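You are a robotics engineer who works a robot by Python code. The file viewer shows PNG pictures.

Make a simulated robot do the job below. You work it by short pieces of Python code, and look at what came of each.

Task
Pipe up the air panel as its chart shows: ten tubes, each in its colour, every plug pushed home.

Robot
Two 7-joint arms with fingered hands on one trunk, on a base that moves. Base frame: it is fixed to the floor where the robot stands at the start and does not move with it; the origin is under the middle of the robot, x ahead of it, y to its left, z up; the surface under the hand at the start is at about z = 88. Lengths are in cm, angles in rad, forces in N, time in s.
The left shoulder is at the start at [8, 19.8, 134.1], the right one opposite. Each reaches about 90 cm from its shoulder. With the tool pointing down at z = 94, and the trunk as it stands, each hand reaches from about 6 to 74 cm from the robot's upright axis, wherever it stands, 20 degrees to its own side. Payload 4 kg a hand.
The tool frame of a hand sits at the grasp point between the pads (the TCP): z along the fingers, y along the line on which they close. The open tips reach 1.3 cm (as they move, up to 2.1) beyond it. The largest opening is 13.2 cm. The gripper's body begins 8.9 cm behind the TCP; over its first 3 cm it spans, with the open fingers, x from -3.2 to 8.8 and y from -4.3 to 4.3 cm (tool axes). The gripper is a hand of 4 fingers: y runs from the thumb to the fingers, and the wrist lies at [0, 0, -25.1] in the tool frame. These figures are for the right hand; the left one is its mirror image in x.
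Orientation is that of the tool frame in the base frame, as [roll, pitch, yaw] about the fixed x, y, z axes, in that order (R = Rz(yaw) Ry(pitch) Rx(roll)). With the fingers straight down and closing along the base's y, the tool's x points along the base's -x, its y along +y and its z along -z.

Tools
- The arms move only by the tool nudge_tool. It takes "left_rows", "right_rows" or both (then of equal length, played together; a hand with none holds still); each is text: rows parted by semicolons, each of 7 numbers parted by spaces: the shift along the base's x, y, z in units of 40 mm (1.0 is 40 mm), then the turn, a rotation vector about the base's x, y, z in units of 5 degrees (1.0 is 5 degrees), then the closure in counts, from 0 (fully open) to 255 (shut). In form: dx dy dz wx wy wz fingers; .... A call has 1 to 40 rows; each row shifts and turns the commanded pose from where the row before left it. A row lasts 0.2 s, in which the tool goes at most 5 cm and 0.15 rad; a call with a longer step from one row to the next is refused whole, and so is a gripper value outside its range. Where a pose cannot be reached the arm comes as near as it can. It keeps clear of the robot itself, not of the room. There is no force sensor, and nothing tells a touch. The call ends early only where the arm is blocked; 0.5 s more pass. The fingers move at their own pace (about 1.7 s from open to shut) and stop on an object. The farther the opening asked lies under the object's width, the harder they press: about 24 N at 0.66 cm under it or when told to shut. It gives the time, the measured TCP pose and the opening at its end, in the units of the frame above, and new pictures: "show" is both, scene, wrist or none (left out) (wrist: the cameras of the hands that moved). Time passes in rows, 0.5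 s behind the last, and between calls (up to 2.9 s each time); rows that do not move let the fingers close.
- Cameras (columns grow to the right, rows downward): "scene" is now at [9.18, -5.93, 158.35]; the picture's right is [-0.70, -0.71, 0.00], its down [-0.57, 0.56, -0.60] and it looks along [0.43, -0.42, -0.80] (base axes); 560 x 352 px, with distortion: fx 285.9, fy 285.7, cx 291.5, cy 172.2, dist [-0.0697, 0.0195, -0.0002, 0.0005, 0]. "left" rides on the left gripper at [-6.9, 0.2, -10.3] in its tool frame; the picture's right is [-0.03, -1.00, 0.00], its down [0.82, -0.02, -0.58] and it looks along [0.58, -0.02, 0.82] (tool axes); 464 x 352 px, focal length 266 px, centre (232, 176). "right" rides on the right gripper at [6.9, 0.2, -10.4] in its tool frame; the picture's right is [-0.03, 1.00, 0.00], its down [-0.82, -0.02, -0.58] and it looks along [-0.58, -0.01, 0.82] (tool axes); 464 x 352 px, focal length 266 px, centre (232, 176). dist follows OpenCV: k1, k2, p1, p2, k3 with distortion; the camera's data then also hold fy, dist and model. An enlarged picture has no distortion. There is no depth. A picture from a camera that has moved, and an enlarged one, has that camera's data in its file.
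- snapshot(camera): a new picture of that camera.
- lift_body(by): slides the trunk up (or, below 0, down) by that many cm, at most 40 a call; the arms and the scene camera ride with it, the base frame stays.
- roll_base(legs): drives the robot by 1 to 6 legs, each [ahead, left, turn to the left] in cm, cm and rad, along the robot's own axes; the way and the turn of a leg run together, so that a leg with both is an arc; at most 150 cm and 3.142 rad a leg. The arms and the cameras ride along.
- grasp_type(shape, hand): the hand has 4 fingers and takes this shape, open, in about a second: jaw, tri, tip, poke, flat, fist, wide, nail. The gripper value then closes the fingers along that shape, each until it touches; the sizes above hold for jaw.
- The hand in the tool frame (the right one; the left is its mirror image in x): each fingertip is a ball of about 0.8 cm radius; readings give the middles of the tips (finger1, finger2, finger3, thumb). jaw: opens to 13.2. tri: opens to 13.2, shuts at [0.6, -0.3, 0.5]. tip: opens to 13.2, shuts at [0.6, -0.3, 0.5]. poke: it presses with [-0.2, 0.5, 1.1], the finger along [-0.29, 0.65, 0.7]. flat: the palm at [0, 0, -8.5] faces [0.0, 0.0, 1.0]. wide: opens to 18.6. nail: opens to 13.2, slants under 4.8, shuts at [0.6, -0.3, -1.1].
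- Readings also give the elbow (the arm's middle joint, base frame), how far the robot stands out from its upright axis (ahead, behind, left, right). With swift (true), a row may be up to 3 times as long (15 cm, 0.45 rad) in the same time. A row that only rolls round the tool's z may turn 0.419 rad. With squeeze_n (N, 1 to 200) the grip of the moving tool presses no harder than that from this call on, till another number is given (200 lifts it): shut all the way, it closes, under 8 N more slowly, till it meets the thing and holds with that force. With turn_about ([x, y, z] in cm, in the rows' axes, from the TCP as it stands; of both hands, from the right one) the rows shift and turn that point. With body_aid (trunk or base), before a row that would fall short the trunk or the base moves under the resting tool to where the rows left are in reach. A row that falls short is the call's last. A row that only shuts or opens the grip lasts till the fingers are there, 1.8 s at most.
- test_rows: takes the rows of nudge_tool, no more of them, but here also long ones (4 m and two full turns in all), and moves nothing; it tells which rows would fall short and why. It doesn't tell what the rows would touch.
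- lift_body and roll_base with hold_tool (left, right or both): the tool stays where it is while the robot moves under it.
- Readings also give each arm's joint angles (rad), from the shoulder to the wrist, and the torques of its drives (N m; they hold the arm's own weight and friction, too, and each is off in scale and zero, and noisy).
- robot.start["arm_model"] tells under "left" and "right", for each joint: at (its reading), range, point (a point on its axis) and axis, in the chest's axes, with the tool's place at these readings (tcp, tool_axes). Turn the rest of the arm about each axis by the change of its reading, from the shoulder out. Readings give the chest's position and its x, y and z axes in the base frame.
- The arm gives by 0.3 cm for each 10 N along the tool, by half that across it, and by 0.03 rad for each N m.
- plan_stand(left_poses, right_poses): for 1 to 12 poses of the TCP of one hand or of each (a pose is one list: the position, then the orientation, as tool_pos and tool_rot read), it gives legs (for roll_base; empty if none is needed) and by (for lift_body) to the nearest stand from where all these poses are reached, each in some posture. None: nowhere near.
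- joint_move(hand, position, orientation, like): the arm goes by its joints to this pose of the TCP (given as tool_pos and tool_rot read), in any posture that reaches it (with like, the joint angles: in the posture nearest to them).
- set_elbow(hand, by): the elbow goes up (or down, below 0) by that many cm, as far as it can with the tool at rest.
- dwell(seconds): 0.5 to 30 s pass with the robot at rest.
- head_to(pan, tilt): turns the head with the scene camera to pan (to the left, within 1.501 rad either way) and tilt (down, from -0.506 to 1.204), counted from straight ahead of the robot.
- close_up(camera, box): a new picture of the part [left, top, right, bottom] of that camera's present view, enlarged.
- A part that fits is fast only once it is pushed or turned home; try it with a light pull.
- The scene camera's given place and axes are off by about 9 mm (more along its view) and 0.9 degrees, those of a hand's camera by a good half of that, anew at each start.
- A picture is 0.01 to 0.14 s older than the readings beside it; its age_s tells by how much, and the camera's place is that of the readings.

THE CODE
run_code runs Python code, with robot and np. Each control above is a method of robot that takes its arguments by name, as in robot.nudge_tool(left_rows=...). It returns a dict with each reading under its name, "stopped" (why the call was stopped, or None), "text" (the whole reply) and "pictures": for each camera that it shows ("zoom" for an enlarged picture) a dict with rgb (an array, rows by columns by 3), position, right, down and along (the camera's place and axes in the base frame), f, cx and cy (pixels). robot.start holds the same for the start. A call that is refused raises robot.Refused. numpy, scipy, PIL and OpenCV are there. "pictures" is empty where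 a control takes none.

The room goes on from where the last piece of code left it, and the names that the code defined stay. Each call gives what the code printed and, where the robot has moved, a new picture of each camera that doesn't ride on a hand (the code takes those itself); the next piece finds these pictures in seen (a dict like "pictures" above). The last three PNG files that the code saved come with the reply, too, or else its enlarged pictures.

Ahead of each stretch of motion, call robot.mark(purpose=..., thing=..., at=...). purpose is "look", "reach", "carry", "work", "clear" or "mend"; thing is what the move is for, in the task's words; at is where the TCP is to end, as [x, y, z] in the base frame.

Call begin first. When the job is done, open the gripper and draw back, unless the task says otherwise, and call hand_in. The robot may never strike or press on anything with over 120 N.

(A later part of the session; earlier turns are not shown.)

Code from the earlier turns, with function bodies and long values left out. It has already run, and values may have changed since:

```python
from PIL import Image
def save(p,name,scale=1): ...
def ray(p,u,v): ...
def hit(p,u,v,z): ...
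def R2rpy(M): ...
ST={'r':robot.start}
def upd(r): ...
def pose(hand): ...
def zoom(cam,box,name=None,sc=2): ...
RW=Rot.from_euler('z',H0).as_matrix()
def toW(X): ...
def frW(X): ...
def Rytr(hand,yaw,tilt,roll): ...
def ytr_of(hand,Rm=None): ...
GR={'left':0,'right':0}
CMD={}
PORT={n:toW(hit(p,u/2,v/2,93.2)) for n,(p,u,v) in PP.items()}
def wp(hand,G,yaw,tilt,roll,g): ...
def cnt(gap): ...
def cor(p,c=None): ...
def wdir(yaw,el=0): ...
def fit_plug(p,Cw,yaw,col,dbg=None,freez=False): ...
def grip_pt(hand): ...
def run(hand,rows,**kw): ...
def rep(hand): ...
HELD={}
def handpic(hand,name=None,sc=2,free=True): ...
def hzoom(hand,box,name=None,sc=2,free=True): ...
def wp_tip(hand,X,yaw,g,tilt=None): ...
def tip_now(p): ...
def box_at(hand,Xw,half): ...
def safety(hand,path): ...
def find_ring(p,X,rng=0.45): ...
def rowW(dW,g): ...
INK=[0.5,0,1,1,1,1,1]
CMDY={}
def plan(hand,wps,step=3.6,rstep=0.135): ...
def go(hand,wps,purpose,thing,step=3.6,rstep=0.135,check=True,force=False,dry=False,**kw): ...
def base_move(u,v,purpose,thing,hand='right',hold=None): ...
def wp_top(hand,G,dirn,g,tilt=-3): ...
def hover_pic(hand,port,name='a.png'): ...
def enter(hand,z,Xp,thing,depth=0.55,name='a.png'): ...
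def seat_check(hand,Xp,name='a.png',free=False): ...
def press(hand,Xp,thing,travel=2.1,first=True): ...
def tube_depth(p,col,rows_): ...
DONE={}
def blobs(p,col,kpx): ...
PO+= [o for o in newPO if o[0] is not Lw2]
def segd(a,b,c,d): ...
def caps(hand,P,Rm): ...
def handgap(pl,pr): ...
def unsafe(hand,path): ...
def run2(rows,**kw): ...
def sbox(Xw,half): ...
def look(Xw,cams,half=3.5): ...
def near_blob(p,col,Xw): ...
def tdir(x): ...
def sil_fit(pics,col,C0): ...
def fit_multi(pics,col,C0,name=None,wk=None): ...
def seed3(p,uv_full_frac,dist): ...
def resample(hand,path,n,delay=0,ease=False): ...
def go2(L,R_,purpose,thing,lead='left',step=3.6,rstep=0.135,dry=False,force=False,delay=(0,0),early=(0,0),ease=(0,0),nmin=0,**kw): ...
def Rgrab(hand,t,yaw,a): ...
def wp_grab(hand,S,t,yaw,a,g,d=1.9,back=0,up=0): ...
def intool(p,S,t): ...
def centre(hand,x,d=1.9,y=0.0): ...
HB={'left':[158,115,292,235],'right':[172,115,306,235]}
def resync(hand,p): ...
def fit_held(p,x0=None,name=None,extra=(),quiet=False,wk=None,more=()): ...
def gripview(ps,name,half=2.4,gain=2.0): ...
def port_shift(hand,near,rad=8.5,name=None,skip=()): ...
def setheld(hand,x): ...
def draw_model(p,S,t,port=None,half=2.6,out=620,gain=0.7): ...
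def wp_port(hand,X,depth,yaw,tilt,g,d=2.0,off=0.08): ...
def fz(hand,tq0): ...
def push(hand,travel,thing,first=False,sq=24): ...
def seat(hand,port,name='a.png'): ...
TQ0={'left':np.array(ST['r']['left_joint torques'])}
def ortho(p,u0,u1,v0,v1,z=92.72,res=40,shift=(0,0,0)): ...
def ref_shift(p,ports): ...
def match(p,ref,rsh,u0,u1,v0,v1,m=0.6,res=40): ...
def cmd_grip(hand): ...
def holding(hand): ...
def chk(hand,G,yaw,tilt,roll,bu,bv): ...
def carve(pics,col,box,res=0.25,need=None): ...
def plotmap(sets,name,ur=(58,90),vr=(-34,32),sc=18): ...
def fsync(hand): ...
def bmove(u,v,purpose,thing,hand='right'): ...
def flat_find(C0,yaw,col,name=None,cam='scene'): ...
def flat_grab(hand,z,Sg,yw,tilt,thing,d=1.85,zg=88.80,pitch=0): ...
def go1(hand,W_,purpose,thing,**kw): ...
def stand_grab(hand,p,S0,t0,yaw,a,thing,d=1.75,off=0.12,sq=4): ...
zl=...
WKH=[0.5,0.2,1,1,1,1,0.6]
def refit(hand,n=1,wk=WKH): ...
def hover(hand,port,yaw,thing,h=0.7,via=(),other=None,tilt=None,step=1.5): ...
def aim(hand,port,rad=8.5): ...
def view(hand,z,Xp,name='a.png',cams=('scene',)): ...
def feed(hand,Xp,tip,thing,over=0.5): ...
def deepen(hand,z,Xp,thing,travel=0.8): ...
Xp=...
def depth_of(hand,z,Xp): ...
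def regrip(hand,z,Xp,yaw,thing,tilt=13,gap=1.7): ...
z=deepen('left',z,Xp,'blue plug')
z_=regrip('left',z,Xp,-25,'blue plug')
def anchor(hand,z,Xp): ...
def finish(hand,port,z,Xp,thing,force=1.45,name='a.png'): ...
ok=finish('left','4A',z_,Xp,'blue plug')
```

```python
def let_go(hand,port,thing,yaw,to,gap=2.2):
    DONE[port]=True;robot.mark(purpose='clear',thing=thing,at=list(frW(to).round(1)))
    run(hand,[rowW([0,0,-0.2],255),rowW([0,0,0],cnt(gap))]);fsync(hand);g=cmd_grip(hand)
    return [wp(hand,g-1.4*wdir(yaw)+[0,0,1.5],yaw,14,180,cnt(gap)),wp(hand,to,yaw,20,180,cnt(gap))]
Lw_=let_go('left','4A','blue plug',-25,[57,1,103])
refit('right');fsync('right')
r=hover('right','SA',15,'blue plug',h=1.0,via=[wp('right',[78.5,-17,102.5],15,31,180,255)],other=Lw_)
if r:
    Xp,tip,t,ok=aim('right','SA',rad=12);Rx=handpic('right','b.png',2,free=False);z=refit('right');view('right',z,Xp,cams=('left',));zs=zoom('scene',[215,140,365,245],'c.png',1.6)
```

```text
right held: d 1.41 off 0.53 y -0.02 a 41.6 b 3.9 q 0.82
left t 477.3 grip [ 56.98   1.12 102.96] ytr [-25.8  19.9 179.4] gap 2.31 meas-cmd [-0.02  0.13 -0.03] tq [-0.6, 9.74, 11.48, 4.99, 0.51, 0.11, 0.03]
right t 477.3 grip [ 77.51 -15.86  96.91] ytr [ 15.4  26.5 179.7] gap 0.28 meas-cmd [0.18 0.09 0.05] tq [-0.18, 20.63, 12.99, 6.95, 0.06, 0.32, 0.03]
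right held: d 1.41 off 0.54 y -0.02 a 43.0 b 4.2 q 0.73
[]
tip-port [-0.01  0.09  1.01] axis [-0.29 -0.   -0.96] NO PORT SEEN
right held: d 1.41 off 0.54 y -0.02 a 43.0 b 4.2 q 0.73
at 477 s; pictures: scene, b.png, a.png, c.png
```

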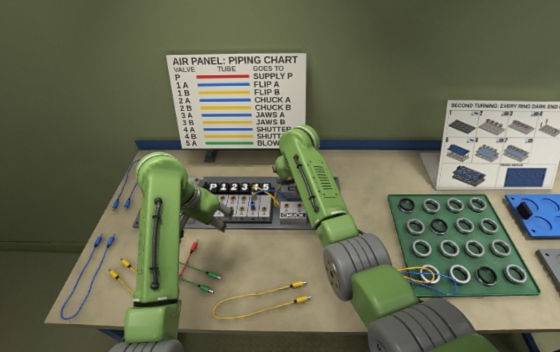

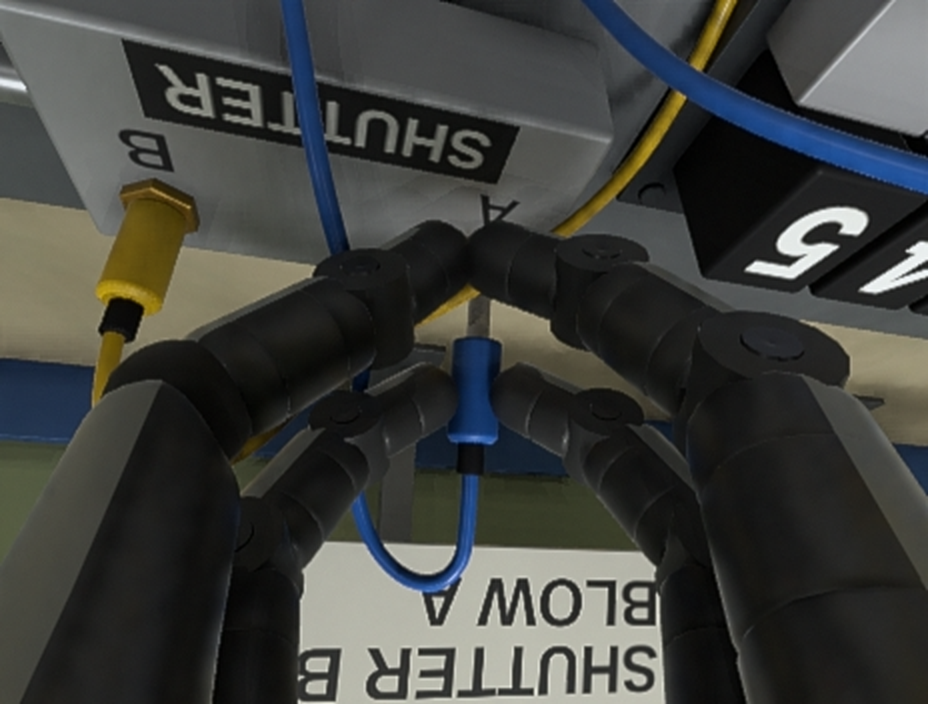

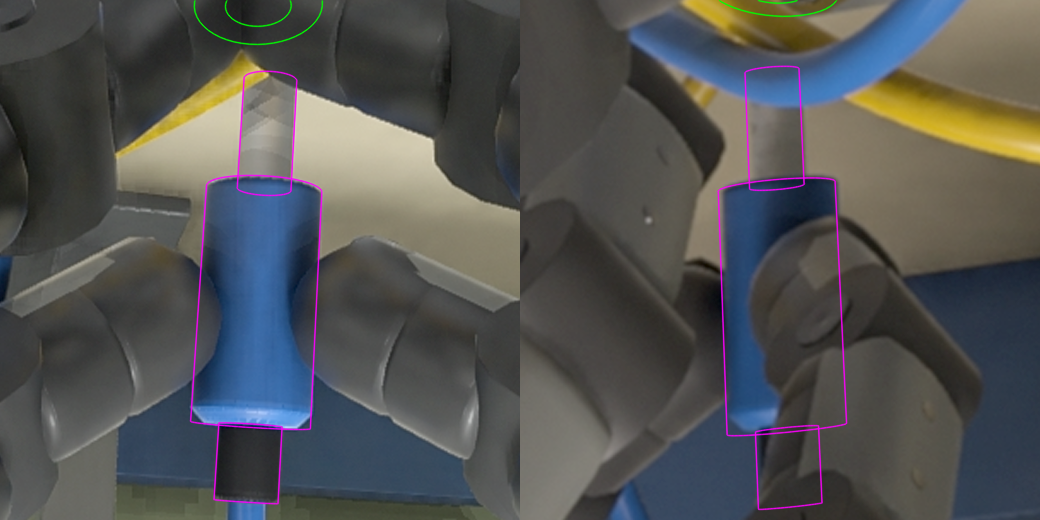

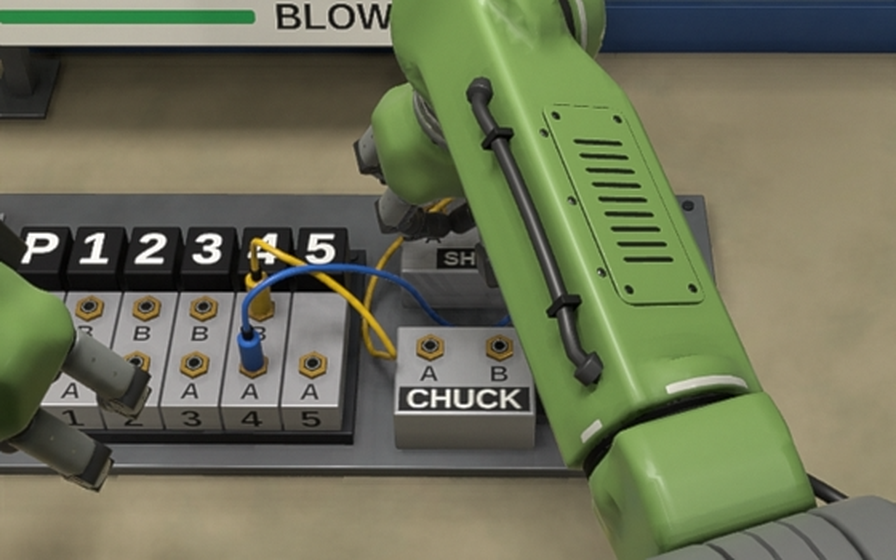

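```python
pl=look(PORT['SA']+[0,0,1],['left'],5)[0];pr=look(PORT['SA']+[0,0,1],['right'],4.5)[0];save(pl,'b.png',1.6)
Y=carve([pl,pr],'y',(72,82,-21,-11,93.3,100),res=0.12);print(len(Y))
for v_ in np.arange(-20,-11.5,1.0):
    s_=Y[abs(Y[:,1]-v_)<0.2]
    if len(s_): print(v_,s_.mean(0),s_.std(0)[[0,2]],len(s_))
def label_shift(hand,port,p0,reg):
    zt=hzoom(hand,box_at(hand,np.array([(reg[0]+reg[1])/2,(reg[2]+reg[3])/2,92.72]),4.5),free=False)
    for k in ('P','R','position','right','down','along'): zt[k]=p0[k]
    out=[]
    for p,n,uv in PO:
        if n==port and 'hand' not in p:
            rs=toW(hit(cor(p),uv[0],uv[1],PORT[n][2]))-PORT[n];m=match(zt,p,rs,*reg);print(m)
            if 0.7<m[1]<0.999: out.append(m[0])
    return np.mean(out,0) if out else None
sh=label_shift('right','SA',Rx,(72.9,75,-19.5,-15.5));tip,t=tip_now(Rx);print(tip-PORT['SA']-sh)
```

```text
535
-16.0 [ 77.55 -16.03  93.83] [0.96 0.52] 257
-14.0 [ 75.05 -14.03  93.54] [0.23 0.21] 22
(array([0.05, 0.  , 0.  ]), 0.41930869221687317)
(array([0.07, 0.03, 0.  ]), 0.955921471118927)
(array([0.07, 0.03, 0.  ]), 0.9478187561035156)
[-0.06  0.1   1.01]
at 477 s; pictures: b.png
```

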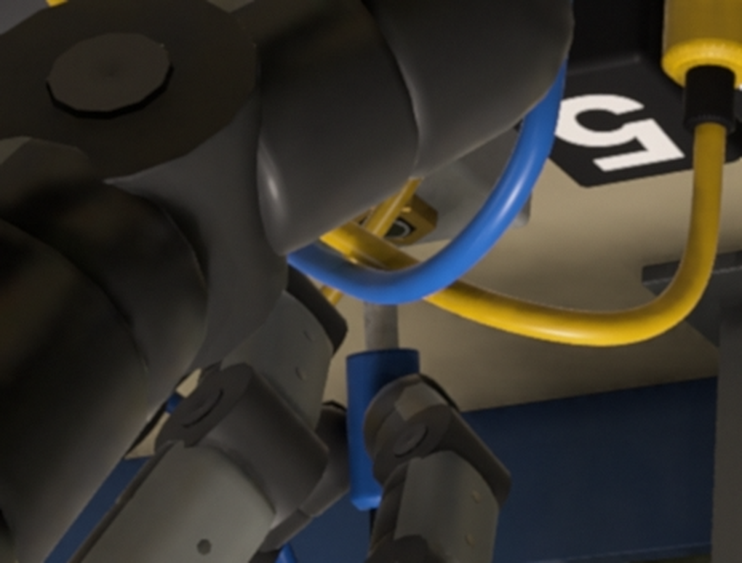

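```python
Xp=PORT['SA']+sh;z=feed('right',Xp,tip,'blue plug',over=0.45);view('right',z,Xp,cams=('left',))
```

```text
right held: d 1.34 off 0.53 y -0.01 a 43.4 b 4.8 q 0.72
t 478.7 F [-1.3  0.1  4.3] tip-port [-0.09  0.03 -0.19] axis [-0.3   0.01 -0.95]
at 479 s; pictures: scene, a.png
```

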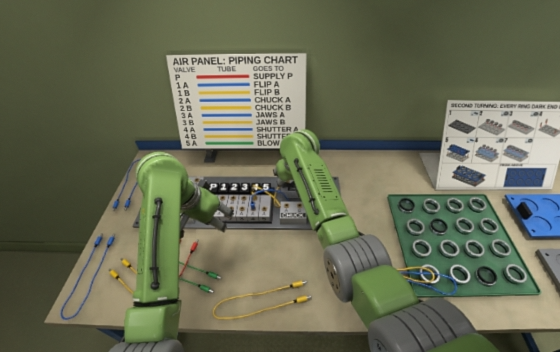

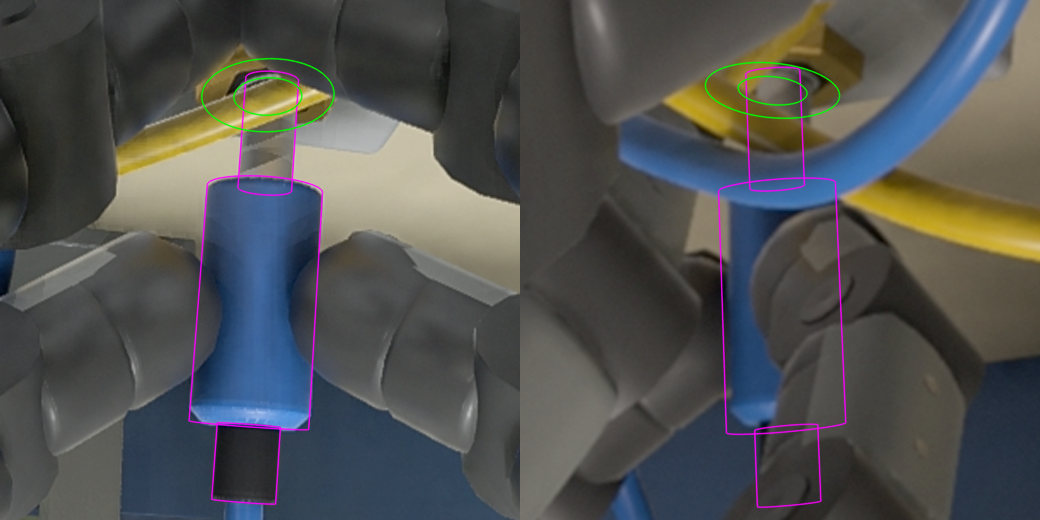

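```python
def deepen(hand,z,Xp,thing,travel=0.85,tilt=None):
    tip,t=tip_now(z);x=HELD[hand]['x'];ln=np.array([t[0],t[1],0])*(x[0]+1.1);y=list(CMDY.get(hand,ytr_of(hand,CMD[hand][1])));g=cmd_grip(hand)
    if tilt is None: tilt=min(y[1],np.degrees(np.arcsin(np.clip((x[0]-0.25)/3.6,0,1))))
    W_=[wp(hand,g+ln+[0,0,-0.15],y[0],tilt,180,255),wp(hand,g+ln+[0,0,-travel],y[0],tilt,180,255)]
    go1(hand,W_,'work',thing,step=0.4,rstep=0.07);F=fz(hand,TQ0[hand]);x=x.copy();x[3]=tilt/30;setheld(hand,x)
    z=refit(hand,wk=[0.2,0,0.7,1,1,1,1]);tip,t=tip_now(z);print('F',F.round(1),'tip-port',tip-Xp,'axis',t,ST['r'][hand+'_fingertips'][1:3]);return z
z=deepen('right',z,Xp,'blue plug');view('right',z,Xp,'b.png',cams=('left',));z_=regrip('right',z,Xp,15,'blue plug')
if z_: view('right',z_,Xp,cams=('left',))
```

```text
right t 480.4 grip [ 76.84 -16.04  94.59] ytr [ 15.1  17.4 180.1] gap 0.25 meas-cmd [ 0.19 -0.    0.04] tq [-0.51, 21.24, 11.68, 5.39, 0.24, 0.36, 0.0]
right held: d 1.08 off 0.34 y -0.06 a 36.6 b 3.1 q 0.35
F [-0.3 -0.8  2.4] tip-port [-0.82 -0.25 -0.88] axis [-0.33 -0.03 -0.94] [[-1.86, 0.75, 0.31], [-1.82, -0.8, 0.39]]
depth 1.29 lag 0.04
rows 2 hand gap [17. 18. 18.] min 17.2 tcp dist [28. 28. 28.]
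right True D,out,ex,ey,ez,bend
 [[ 64.  32.  38.  10. 124.  66.]
 [ 65.  33.  39.  10. 128.  62.]
 [ 65.  33.  39.  10. 128.  62.]]
right held: d 2.53 off 1.14 y 0.38 a 20.5 b 0.4 q 0.29
tip-port [ 0.29  0.45 -2.45] axis [-0.05 -0.01 -1.  ] depth 2.07
at 484 s; pictures: scene, b.png, a.png
```

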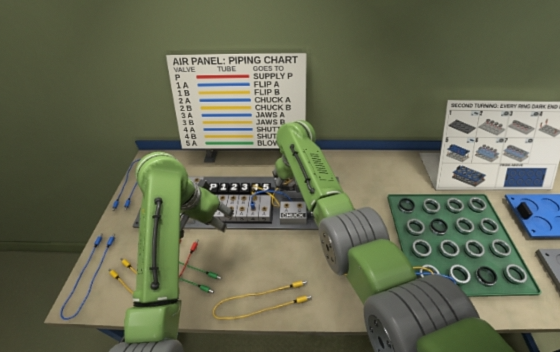

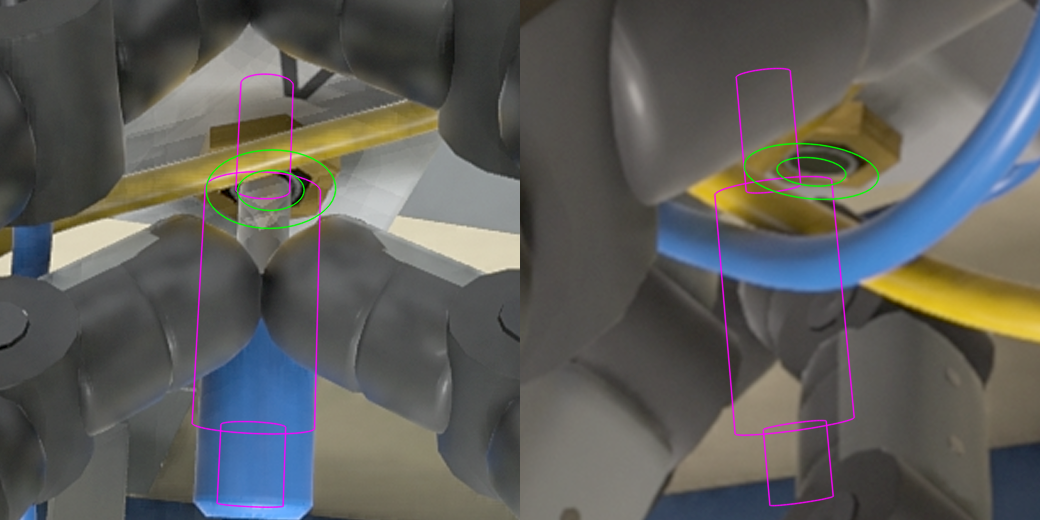

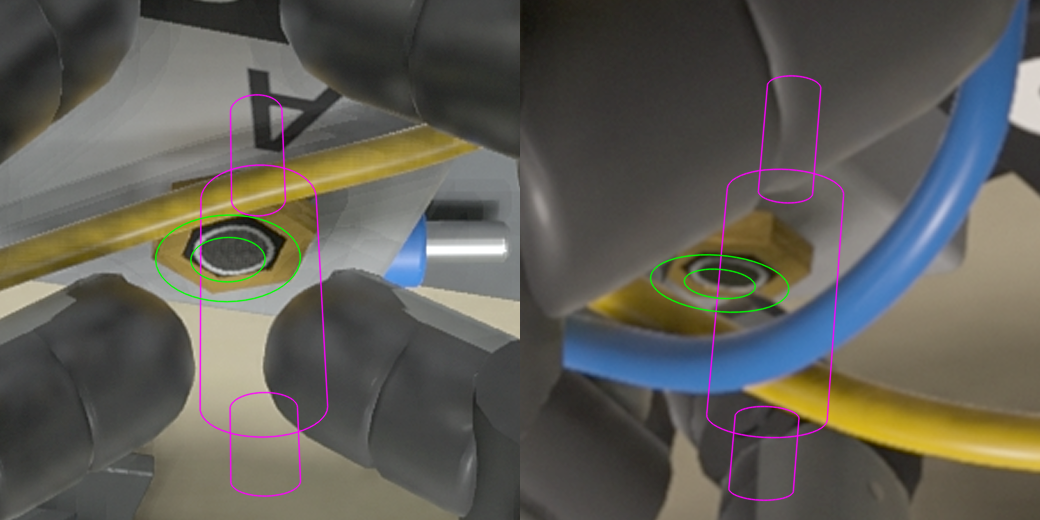

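```python
fsync('right');g=cmd_grip('right')
r=go1('right',[wp('right',g+[-0.5,-0.3,3],15,20,180,cnt(1.7)),wp('right',g+[-3,-2,9],15,22,180,cnt(1.7)),wp('right',[66,-30,108],25,24,180,cnt(1.7))],'mend','blue plug',step=2.0,force=True)
zs=zoom('scene',[215,150,345,235],'a.png',2.2);Rx=handpic('right','b.png',2)
```

```text
right t 487.7 grip [ 65.96 -30.16 108.15] ytr [ 24.7  24.2 180.1] gap 1.69 meas-cmd [-0.04 -0.16  0.15] tq [-0.25, 15.69, 11.88, 5.32, 0.17, 0.3, 0.08]
at 488 s; pictures: scene, a.png, b.png
```

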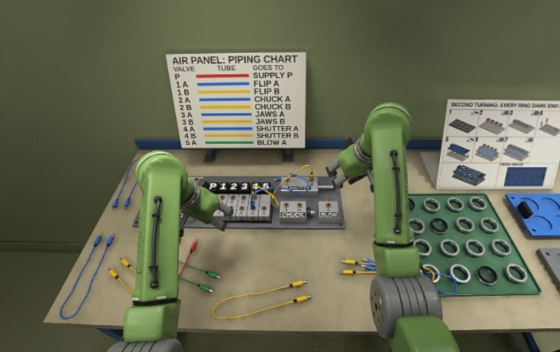

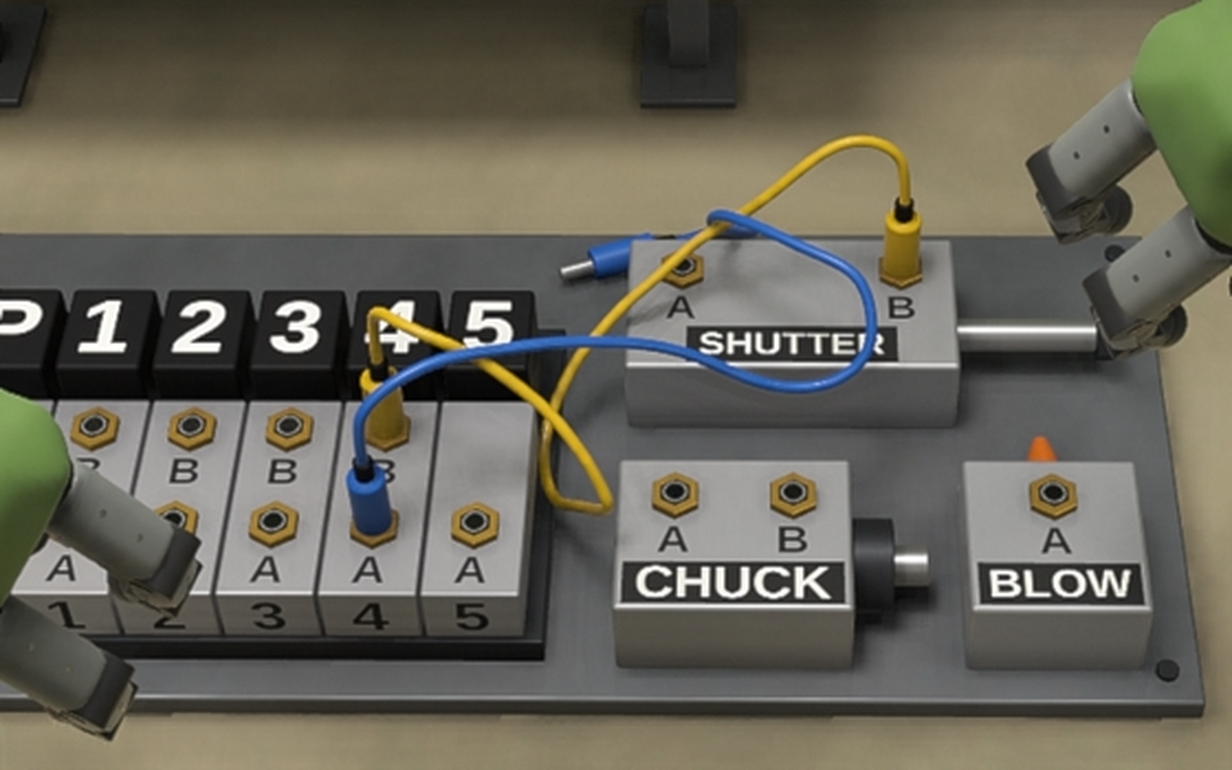

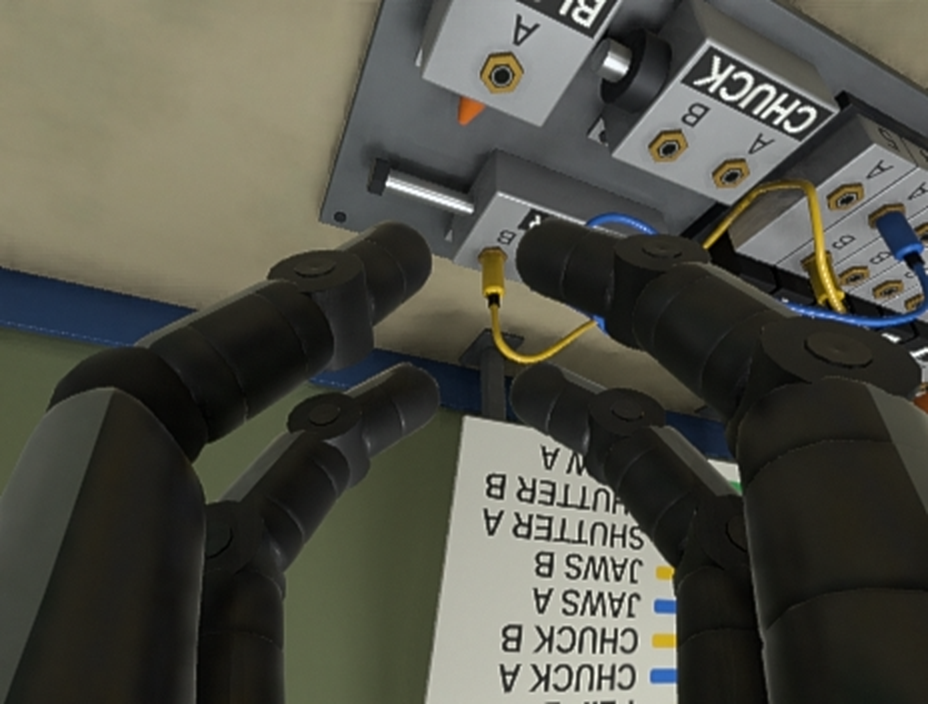

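```python
q=cor(Rx)
def th(u,v,x):
    o,d=ray(q,u/2,v/2);o=Rx['R'].T@(o-Rx['P']);d=Rx['R'].T@d;return (o+d*(x-o[0])/d[0]).round(2)
print('joint',th(310,268,2.65),th(660,248,2.65),th(322,410,-0.95),th(620,408,-0.95),'knuckle',th(840,348,2.8),th(745,528,-0.8),th(215,535,-0.8))
zs=zoom('scene',[255,160,305,195],'a.png',2.2);qs=cor(zs);rsh=ref_shift(zs,['SA']);
pl=look([80,-13,89.7],['left'],5)[0];save(pl,'b.png',1.5)
dbg=[];o=fit_plug(zs,np.array([80,-13.5,89.66]),100,'b',dbg);print(o);Image.fromarray(dbg[0]).save('c.png')
Image.fromarray(ortho(zs,72,86,-24,-6,z=89.66,res=50)).save('c.png')
```

```text
joint [ 2.65 -2.73 -1.56] [ 2.65  3.26 -1.04] [-0.95 -3.29 -1.04] [-0.95  3.06 -1.11] knuckle [ 2.8   4.42 -4.35] [-0.8   4.32 -4.24] [-0.8  -4.3  -4.28]
[array([ 0.01, -0.04,  0.  ])] [1.5]
(array([ 80.5 , -12.53,  89.66]), np.float64(109.82140738974734), np.float64(-0.07671088679936591), np.float64(0.01546158300801796))
at 488 s; pictures: a.png, b.png, c.png
```

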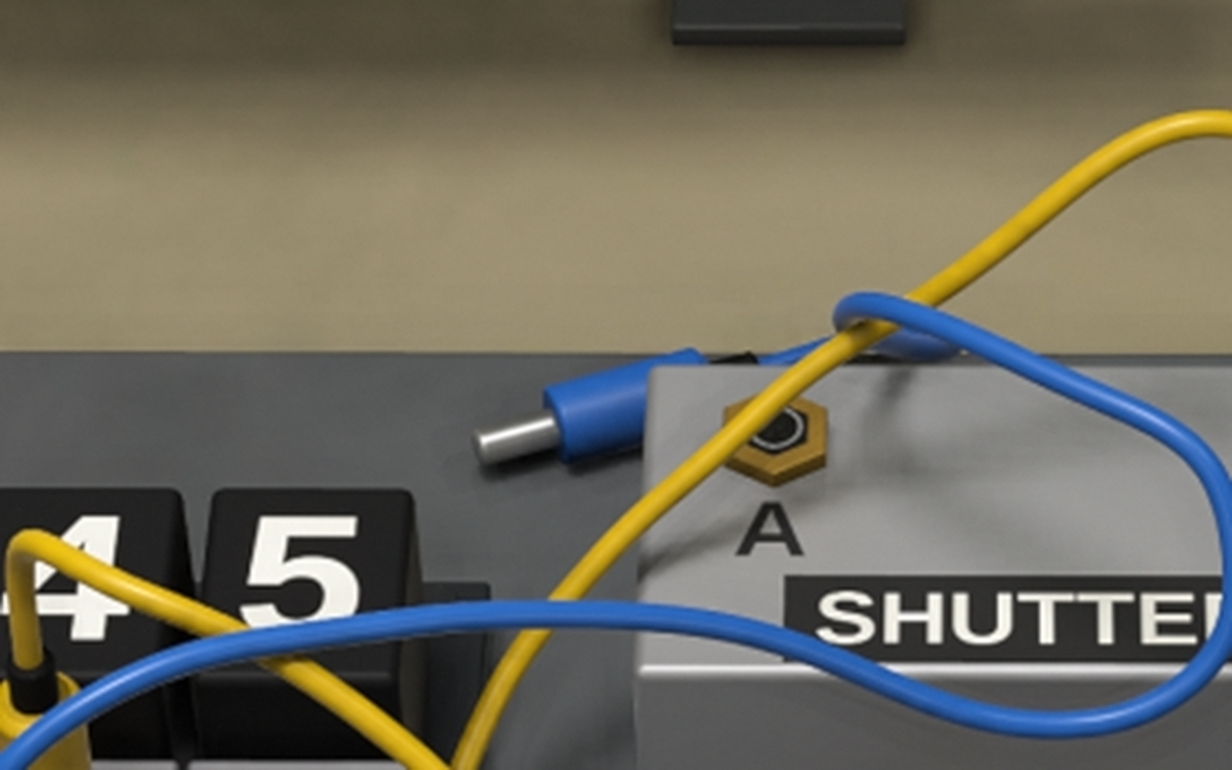

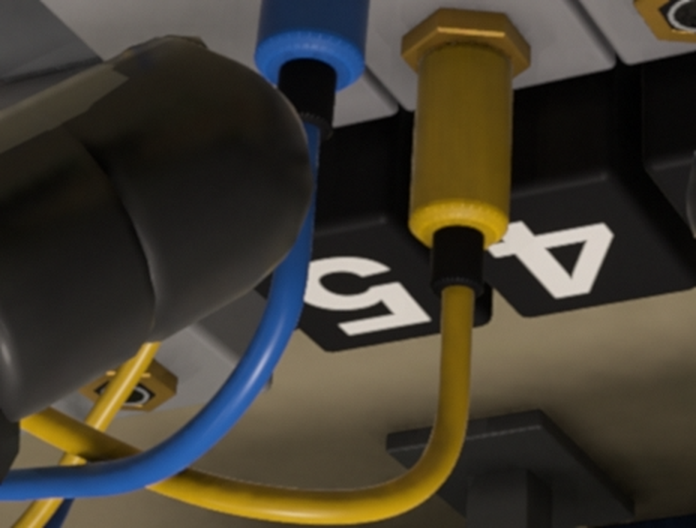

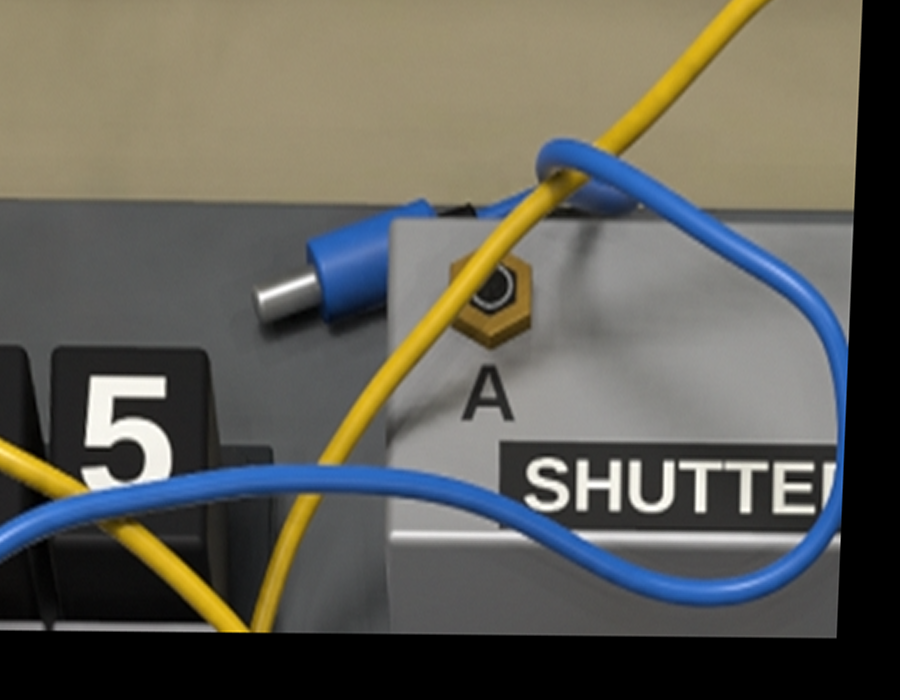

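```python
robot.mark(purpose='look',thing='bench front',at=list(CMD['right'][0].round(1)))
r=upd(robot.head_to(pan=0,tilt=1.2));Sd=r['pictures']['scene'];save(Sd,'a.png',2.4);print(r['stands out'],toW(Sd['position']))
for G_,y in (([80.5,-12.7,89.8],(90,3,0)),([81.3,-4,89.8],(90,55,0))):
    w=wp('right',G_,*y,0);print(robot.plan_stand(right_poses=[list(frW(w[:3]))+list(R2rpy(Rytr('right',*y)))])['text'][:300])
```

```text
[66.5, 27.5, 28.9, 27.5] [ 11.2  -17.06 158.17]
legs: [[30.0, 7.5, 0.0]]
by: 0.0
legs: [[30.0, 7.5, 0.0]]
by: 0.0
at 489 s; pictures: scene, a.png
```

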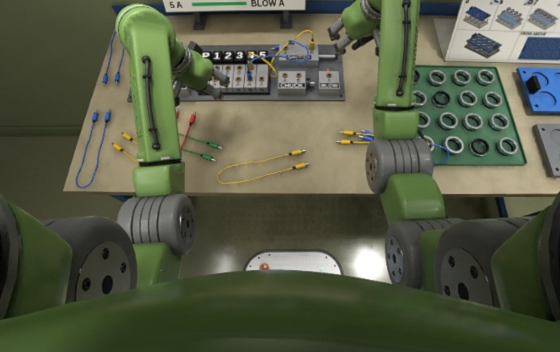

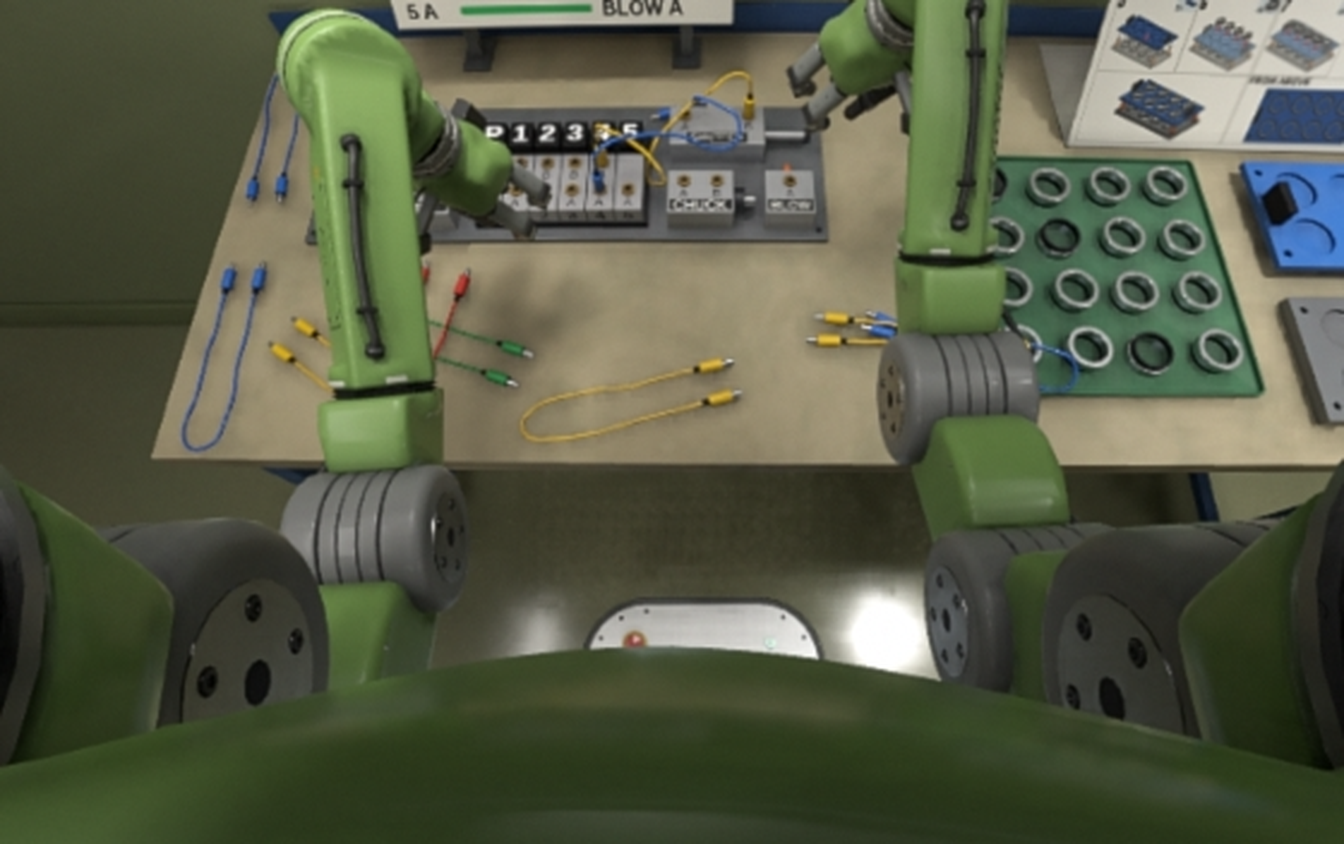

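```python
robot.mark(purpose='mend',thing='blue plug',at=list(frW([80.5,-11,98]).round(1)));upd(robot.head_to(pan=0,tilt=0.8))
bmove(14.5,0,'mend','blue plug');print(grip_pt('left'),grip_pt('right'))
r=go1('right',[wp('right',[80.5,-11,104],60,12,90,cnt(2.0)),wp('right',[80.6,-11.8,96],88,3,0,cnt(2.0))],'mend','blue plug',rstep=0.145)
if r:
    Rx=handpic('right','a.png',2,free=False);z=hzoom('right',box_at('right',[80.6,-13.5,89.7],5),'b.png',2,free=False)
```

```text
base [ 14.61   0.32 135.89] [17.62, -29.31, -0.421]
[ 69.51  18.31 102.86] [ 78.54 -12.97 108.13]
right t 496.4 grip [ 80.53 -11.73  95.82] ytr [89.7  2.9 -1.8] gap 2.03 meas-cmd [-0.07  0.07 -0.18] tq [0.26, 22.02, 12.78, 5.93, 0.15, 0.14, -0.05]
at 496 s; pictures: scene, a.png, b.png
```

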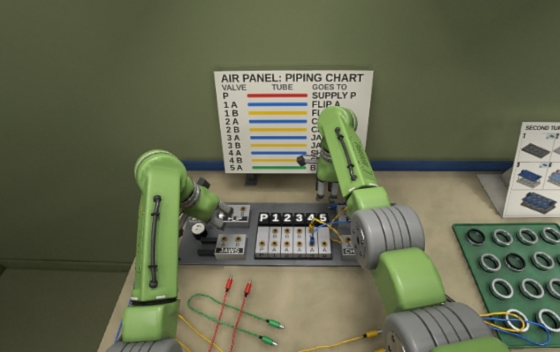

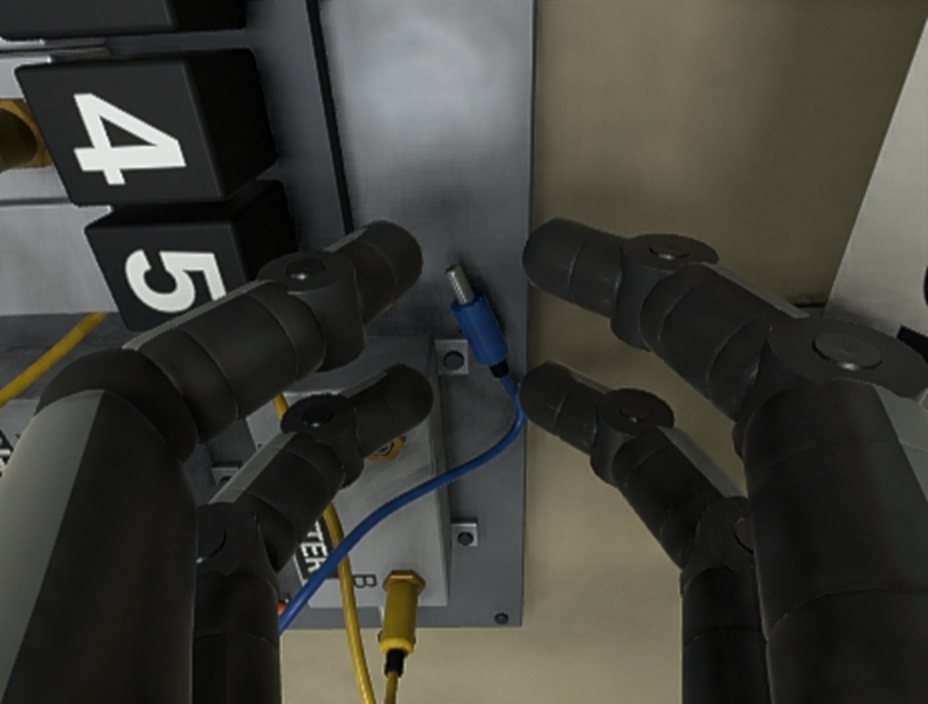

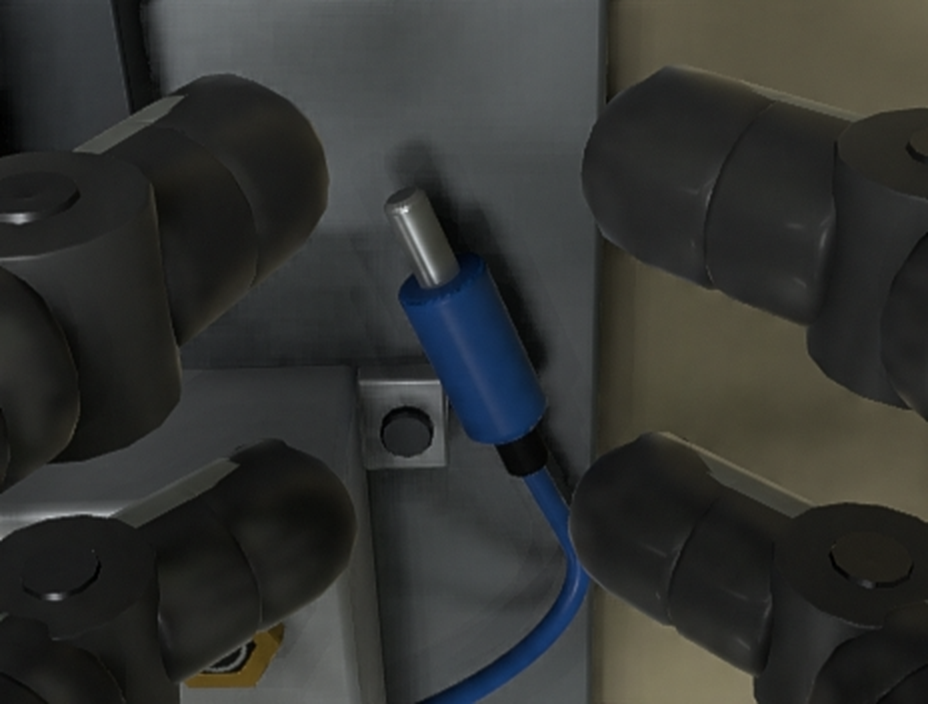

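```python
dbg=[];o=fit_plug(z,np.array([80.85,-13.6,89.66]),110,'b',dbg,freez=True);print(o);q=cor(z)
for n,(u_,v_,z__) in dict(corner=(357,368,89),tab=(440,380,89.3),edge=(602,200,89),top=(150,515,92.72),vb=(150,50,89)).items(): print(n,toW(hit(q,u_/2,v_/2,z__)))
```

```text
(array([ 80.76, -15.37,  86.61]), np.float64(110.08252840353131), np.float64(0.04818592998233229), np.float64(0.009741075944003126))
corner [ 78.98 -14.04  89.  ]
tab [ 80.22 -14.14  89.3 ]
edge [ 82.6  -11.56  89.  ]
top [ 76.59 -13.88  92.72]
vb [76.72 -9.12 89.  ]
at 496 s; pictures: none, as the robot has not moved
```

```python
o=fit_plug(z,np.array([80.85,-13.6,89.66]),110,'b');print(o);t=wdir(o[1]);Sg=o[0]+1.3*t;G_=Sg-0.6*t;resync('right',z);TQ0['right']=np.array(ST['r']['right_joint torques'])
r=go1('right',[wp('right',G_+[0,0.4,3.2],86,3,0,cnt(2.0)),wp('right',G_+[0,0.3,1.0],86,3,0,cnt(2.0)),wp('right',np.r_[G_[:2],89.85],86,3,0,cnt(2.0))],'mend','blue plug',step=1.3)
print(fz('right',TQ0['right']));z=hzoom('right',[155,110,323,260],'a.png',2,free=False)
```

```text
(array([ 80.75, -13.55,  89.66]), np.float64(110.14661302260208), np.float64(-0.06302630032426598), np.float64(0.010280740183868828))
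right t 498.1 grip [ 80.63 -12.98  90.02] ytr [89.8  2.9 -4. ] gap 2.04 meas-cmd [ 0.13 -0.09  0.17] tq [-0.81, 20.33, 12.35, 6.04, 0.0, 0.15, -0.01]
[-0.08 -0.16  1.19]
at 498 s; pictures: scene, a.png
```

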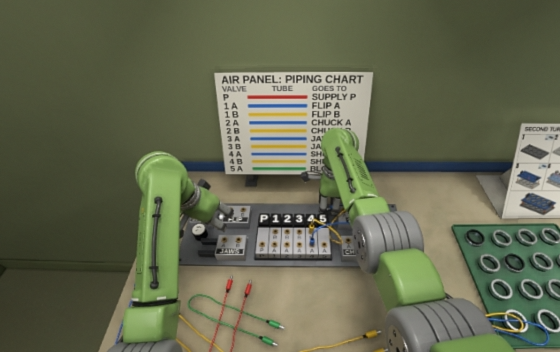

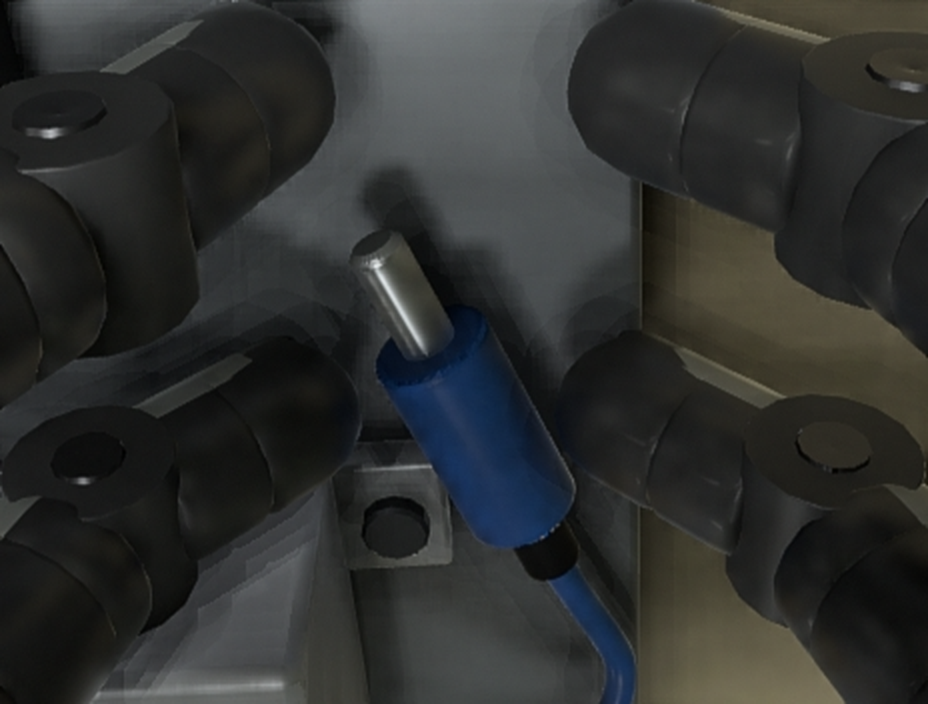

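```python
robot.mark(purpose='mend',thing='blue plug',at=list((CMD['right'][0]+RW@[0,5,0]).round(1)))
run('right',[rowW([0.1,-0.1,-0.1],cnt(2.0)),rowW([0,0,0],255)],squeeze_n=4);z1=hzoom('right',[155,110,323,260],'b.png',1.5,free=False);print(ST['r']['right_fingertips'])
if holding('right'):
    run('right',[rowW([0,0.5,0.15],255)]+[rowW([-0.08,0.9,0],255)]*5);rep('right');print(ST['r']['right_fingertips'])
z=hzoom('right',[155,110,323,260],'a.png',2,free=False);Rx=handpic('right','c.png',1.5,free=False)
```

```text
[[1.77, 0.66, 0.45], [-1.79, 1.38, 0.59], [-1.81, -1.16, 0.54], [1.87, -0.63, 0.45]]
right t 501.1 grip [80.25 -8.15 90.03] ytr [88.9  2.8 -3.1] gap 0.31 meas-cmd [ 0.05 -0.16  0.13] tq [-0.11, 21.91, 12.17, 5.82, 0.24, 0.14, -0.03]
[[1.77, 0.66, 0.45], [-1.79, 1.38, 0.59], [-1.89, -1.06, 0.46], [1.87, -0.63, 0.45]]
at 501 s; pictures: scene, b.png, a.png, c.png
```

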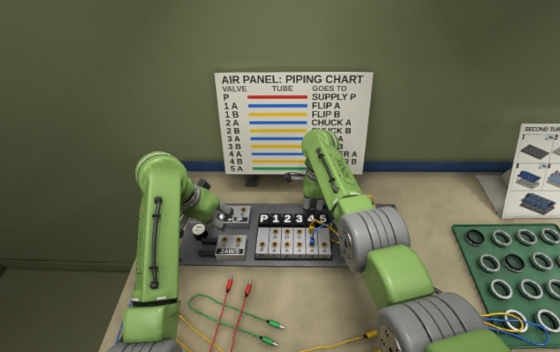

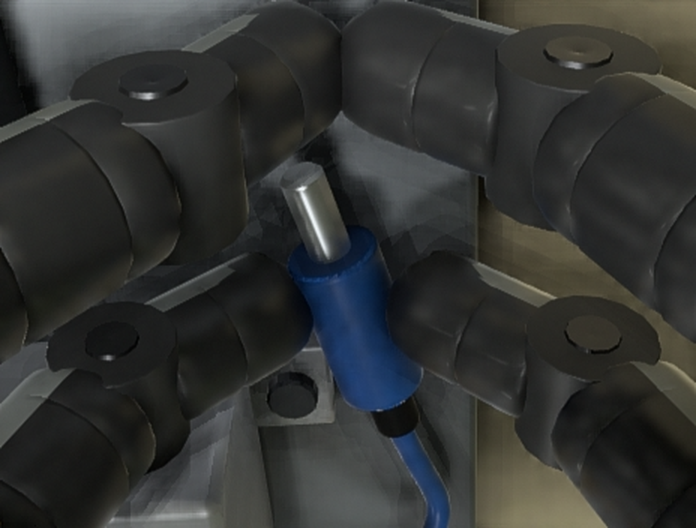

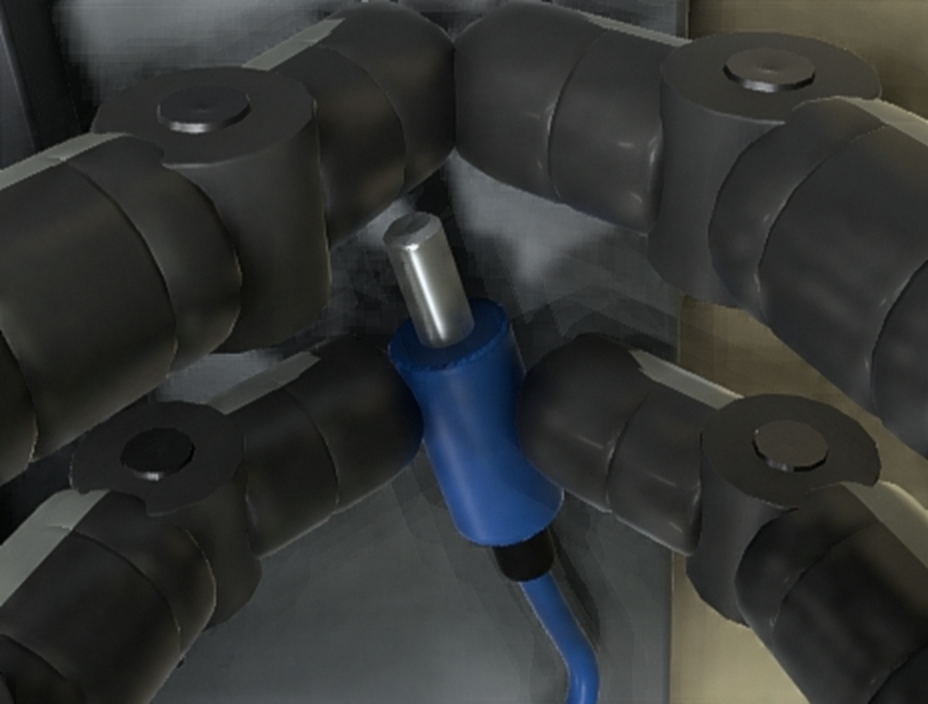

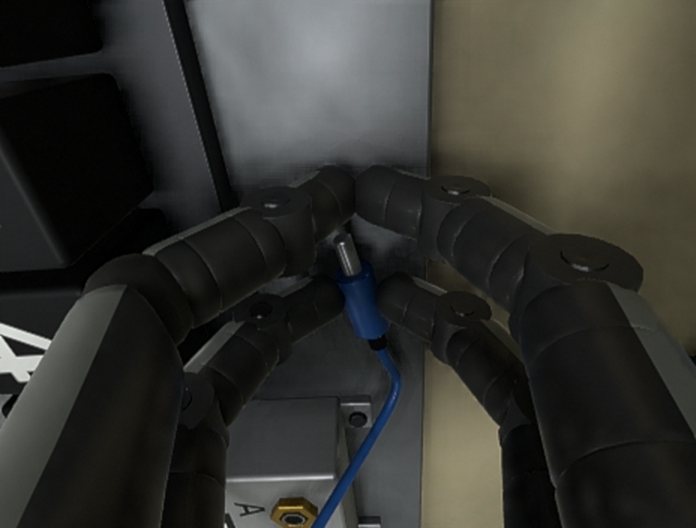

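```python
g=cmd_grip('right')
r=go1('right',[wp('right',[81.2,-1.5,g[2]],64,3,0,255)],'mend','blue plug',step=1.3,rstep=0.08)
run('right',[rowW([0,0,-0.1],255),rowW([0,0,0],cnt(2.0))]);rep('right')
z=hzoom('right',[155,110,323,260],'a.png',1.6,free=False);zs=zoom('scene',sbox([76,-8,94],12),'b.png',2)
dbg=[];o=fit_plug(z,np.array([81.2,-2,89.66]),80,'b',dbg);print(o)
```

```text
rows 8 hand gap [18. 17. 17. 17. 17. 16. 16. 16. 16.] min 16.2 tcp dist [30. 30. 29. 29. 28. 27. 27. 27. 27.]
right True D,out,ex,ey,ez,bend
 [[ 63.  29.  36.  14. 121.  79.]
 [ 64.  30.  37.  13. 121.  79.]
 [ 64.  31.  38.  11. 123.  75.]
 [ 65.  32.  38.  10. 126.  69.]
 [ 65.  32.  38.  10. 126.  69.]]
right t 502.3 grip [80.36 -8.16 90.15] ytr [92.1  2.9 -6.3] gap 1.94 meas-cmd [ 0.16 -0.17  0.35] tq [-0.44, 19.55, 11.12, 4.45, 0.3, -0.48, 0.05]
None
at 503 s; pictures: scene, a.png, b.png
```

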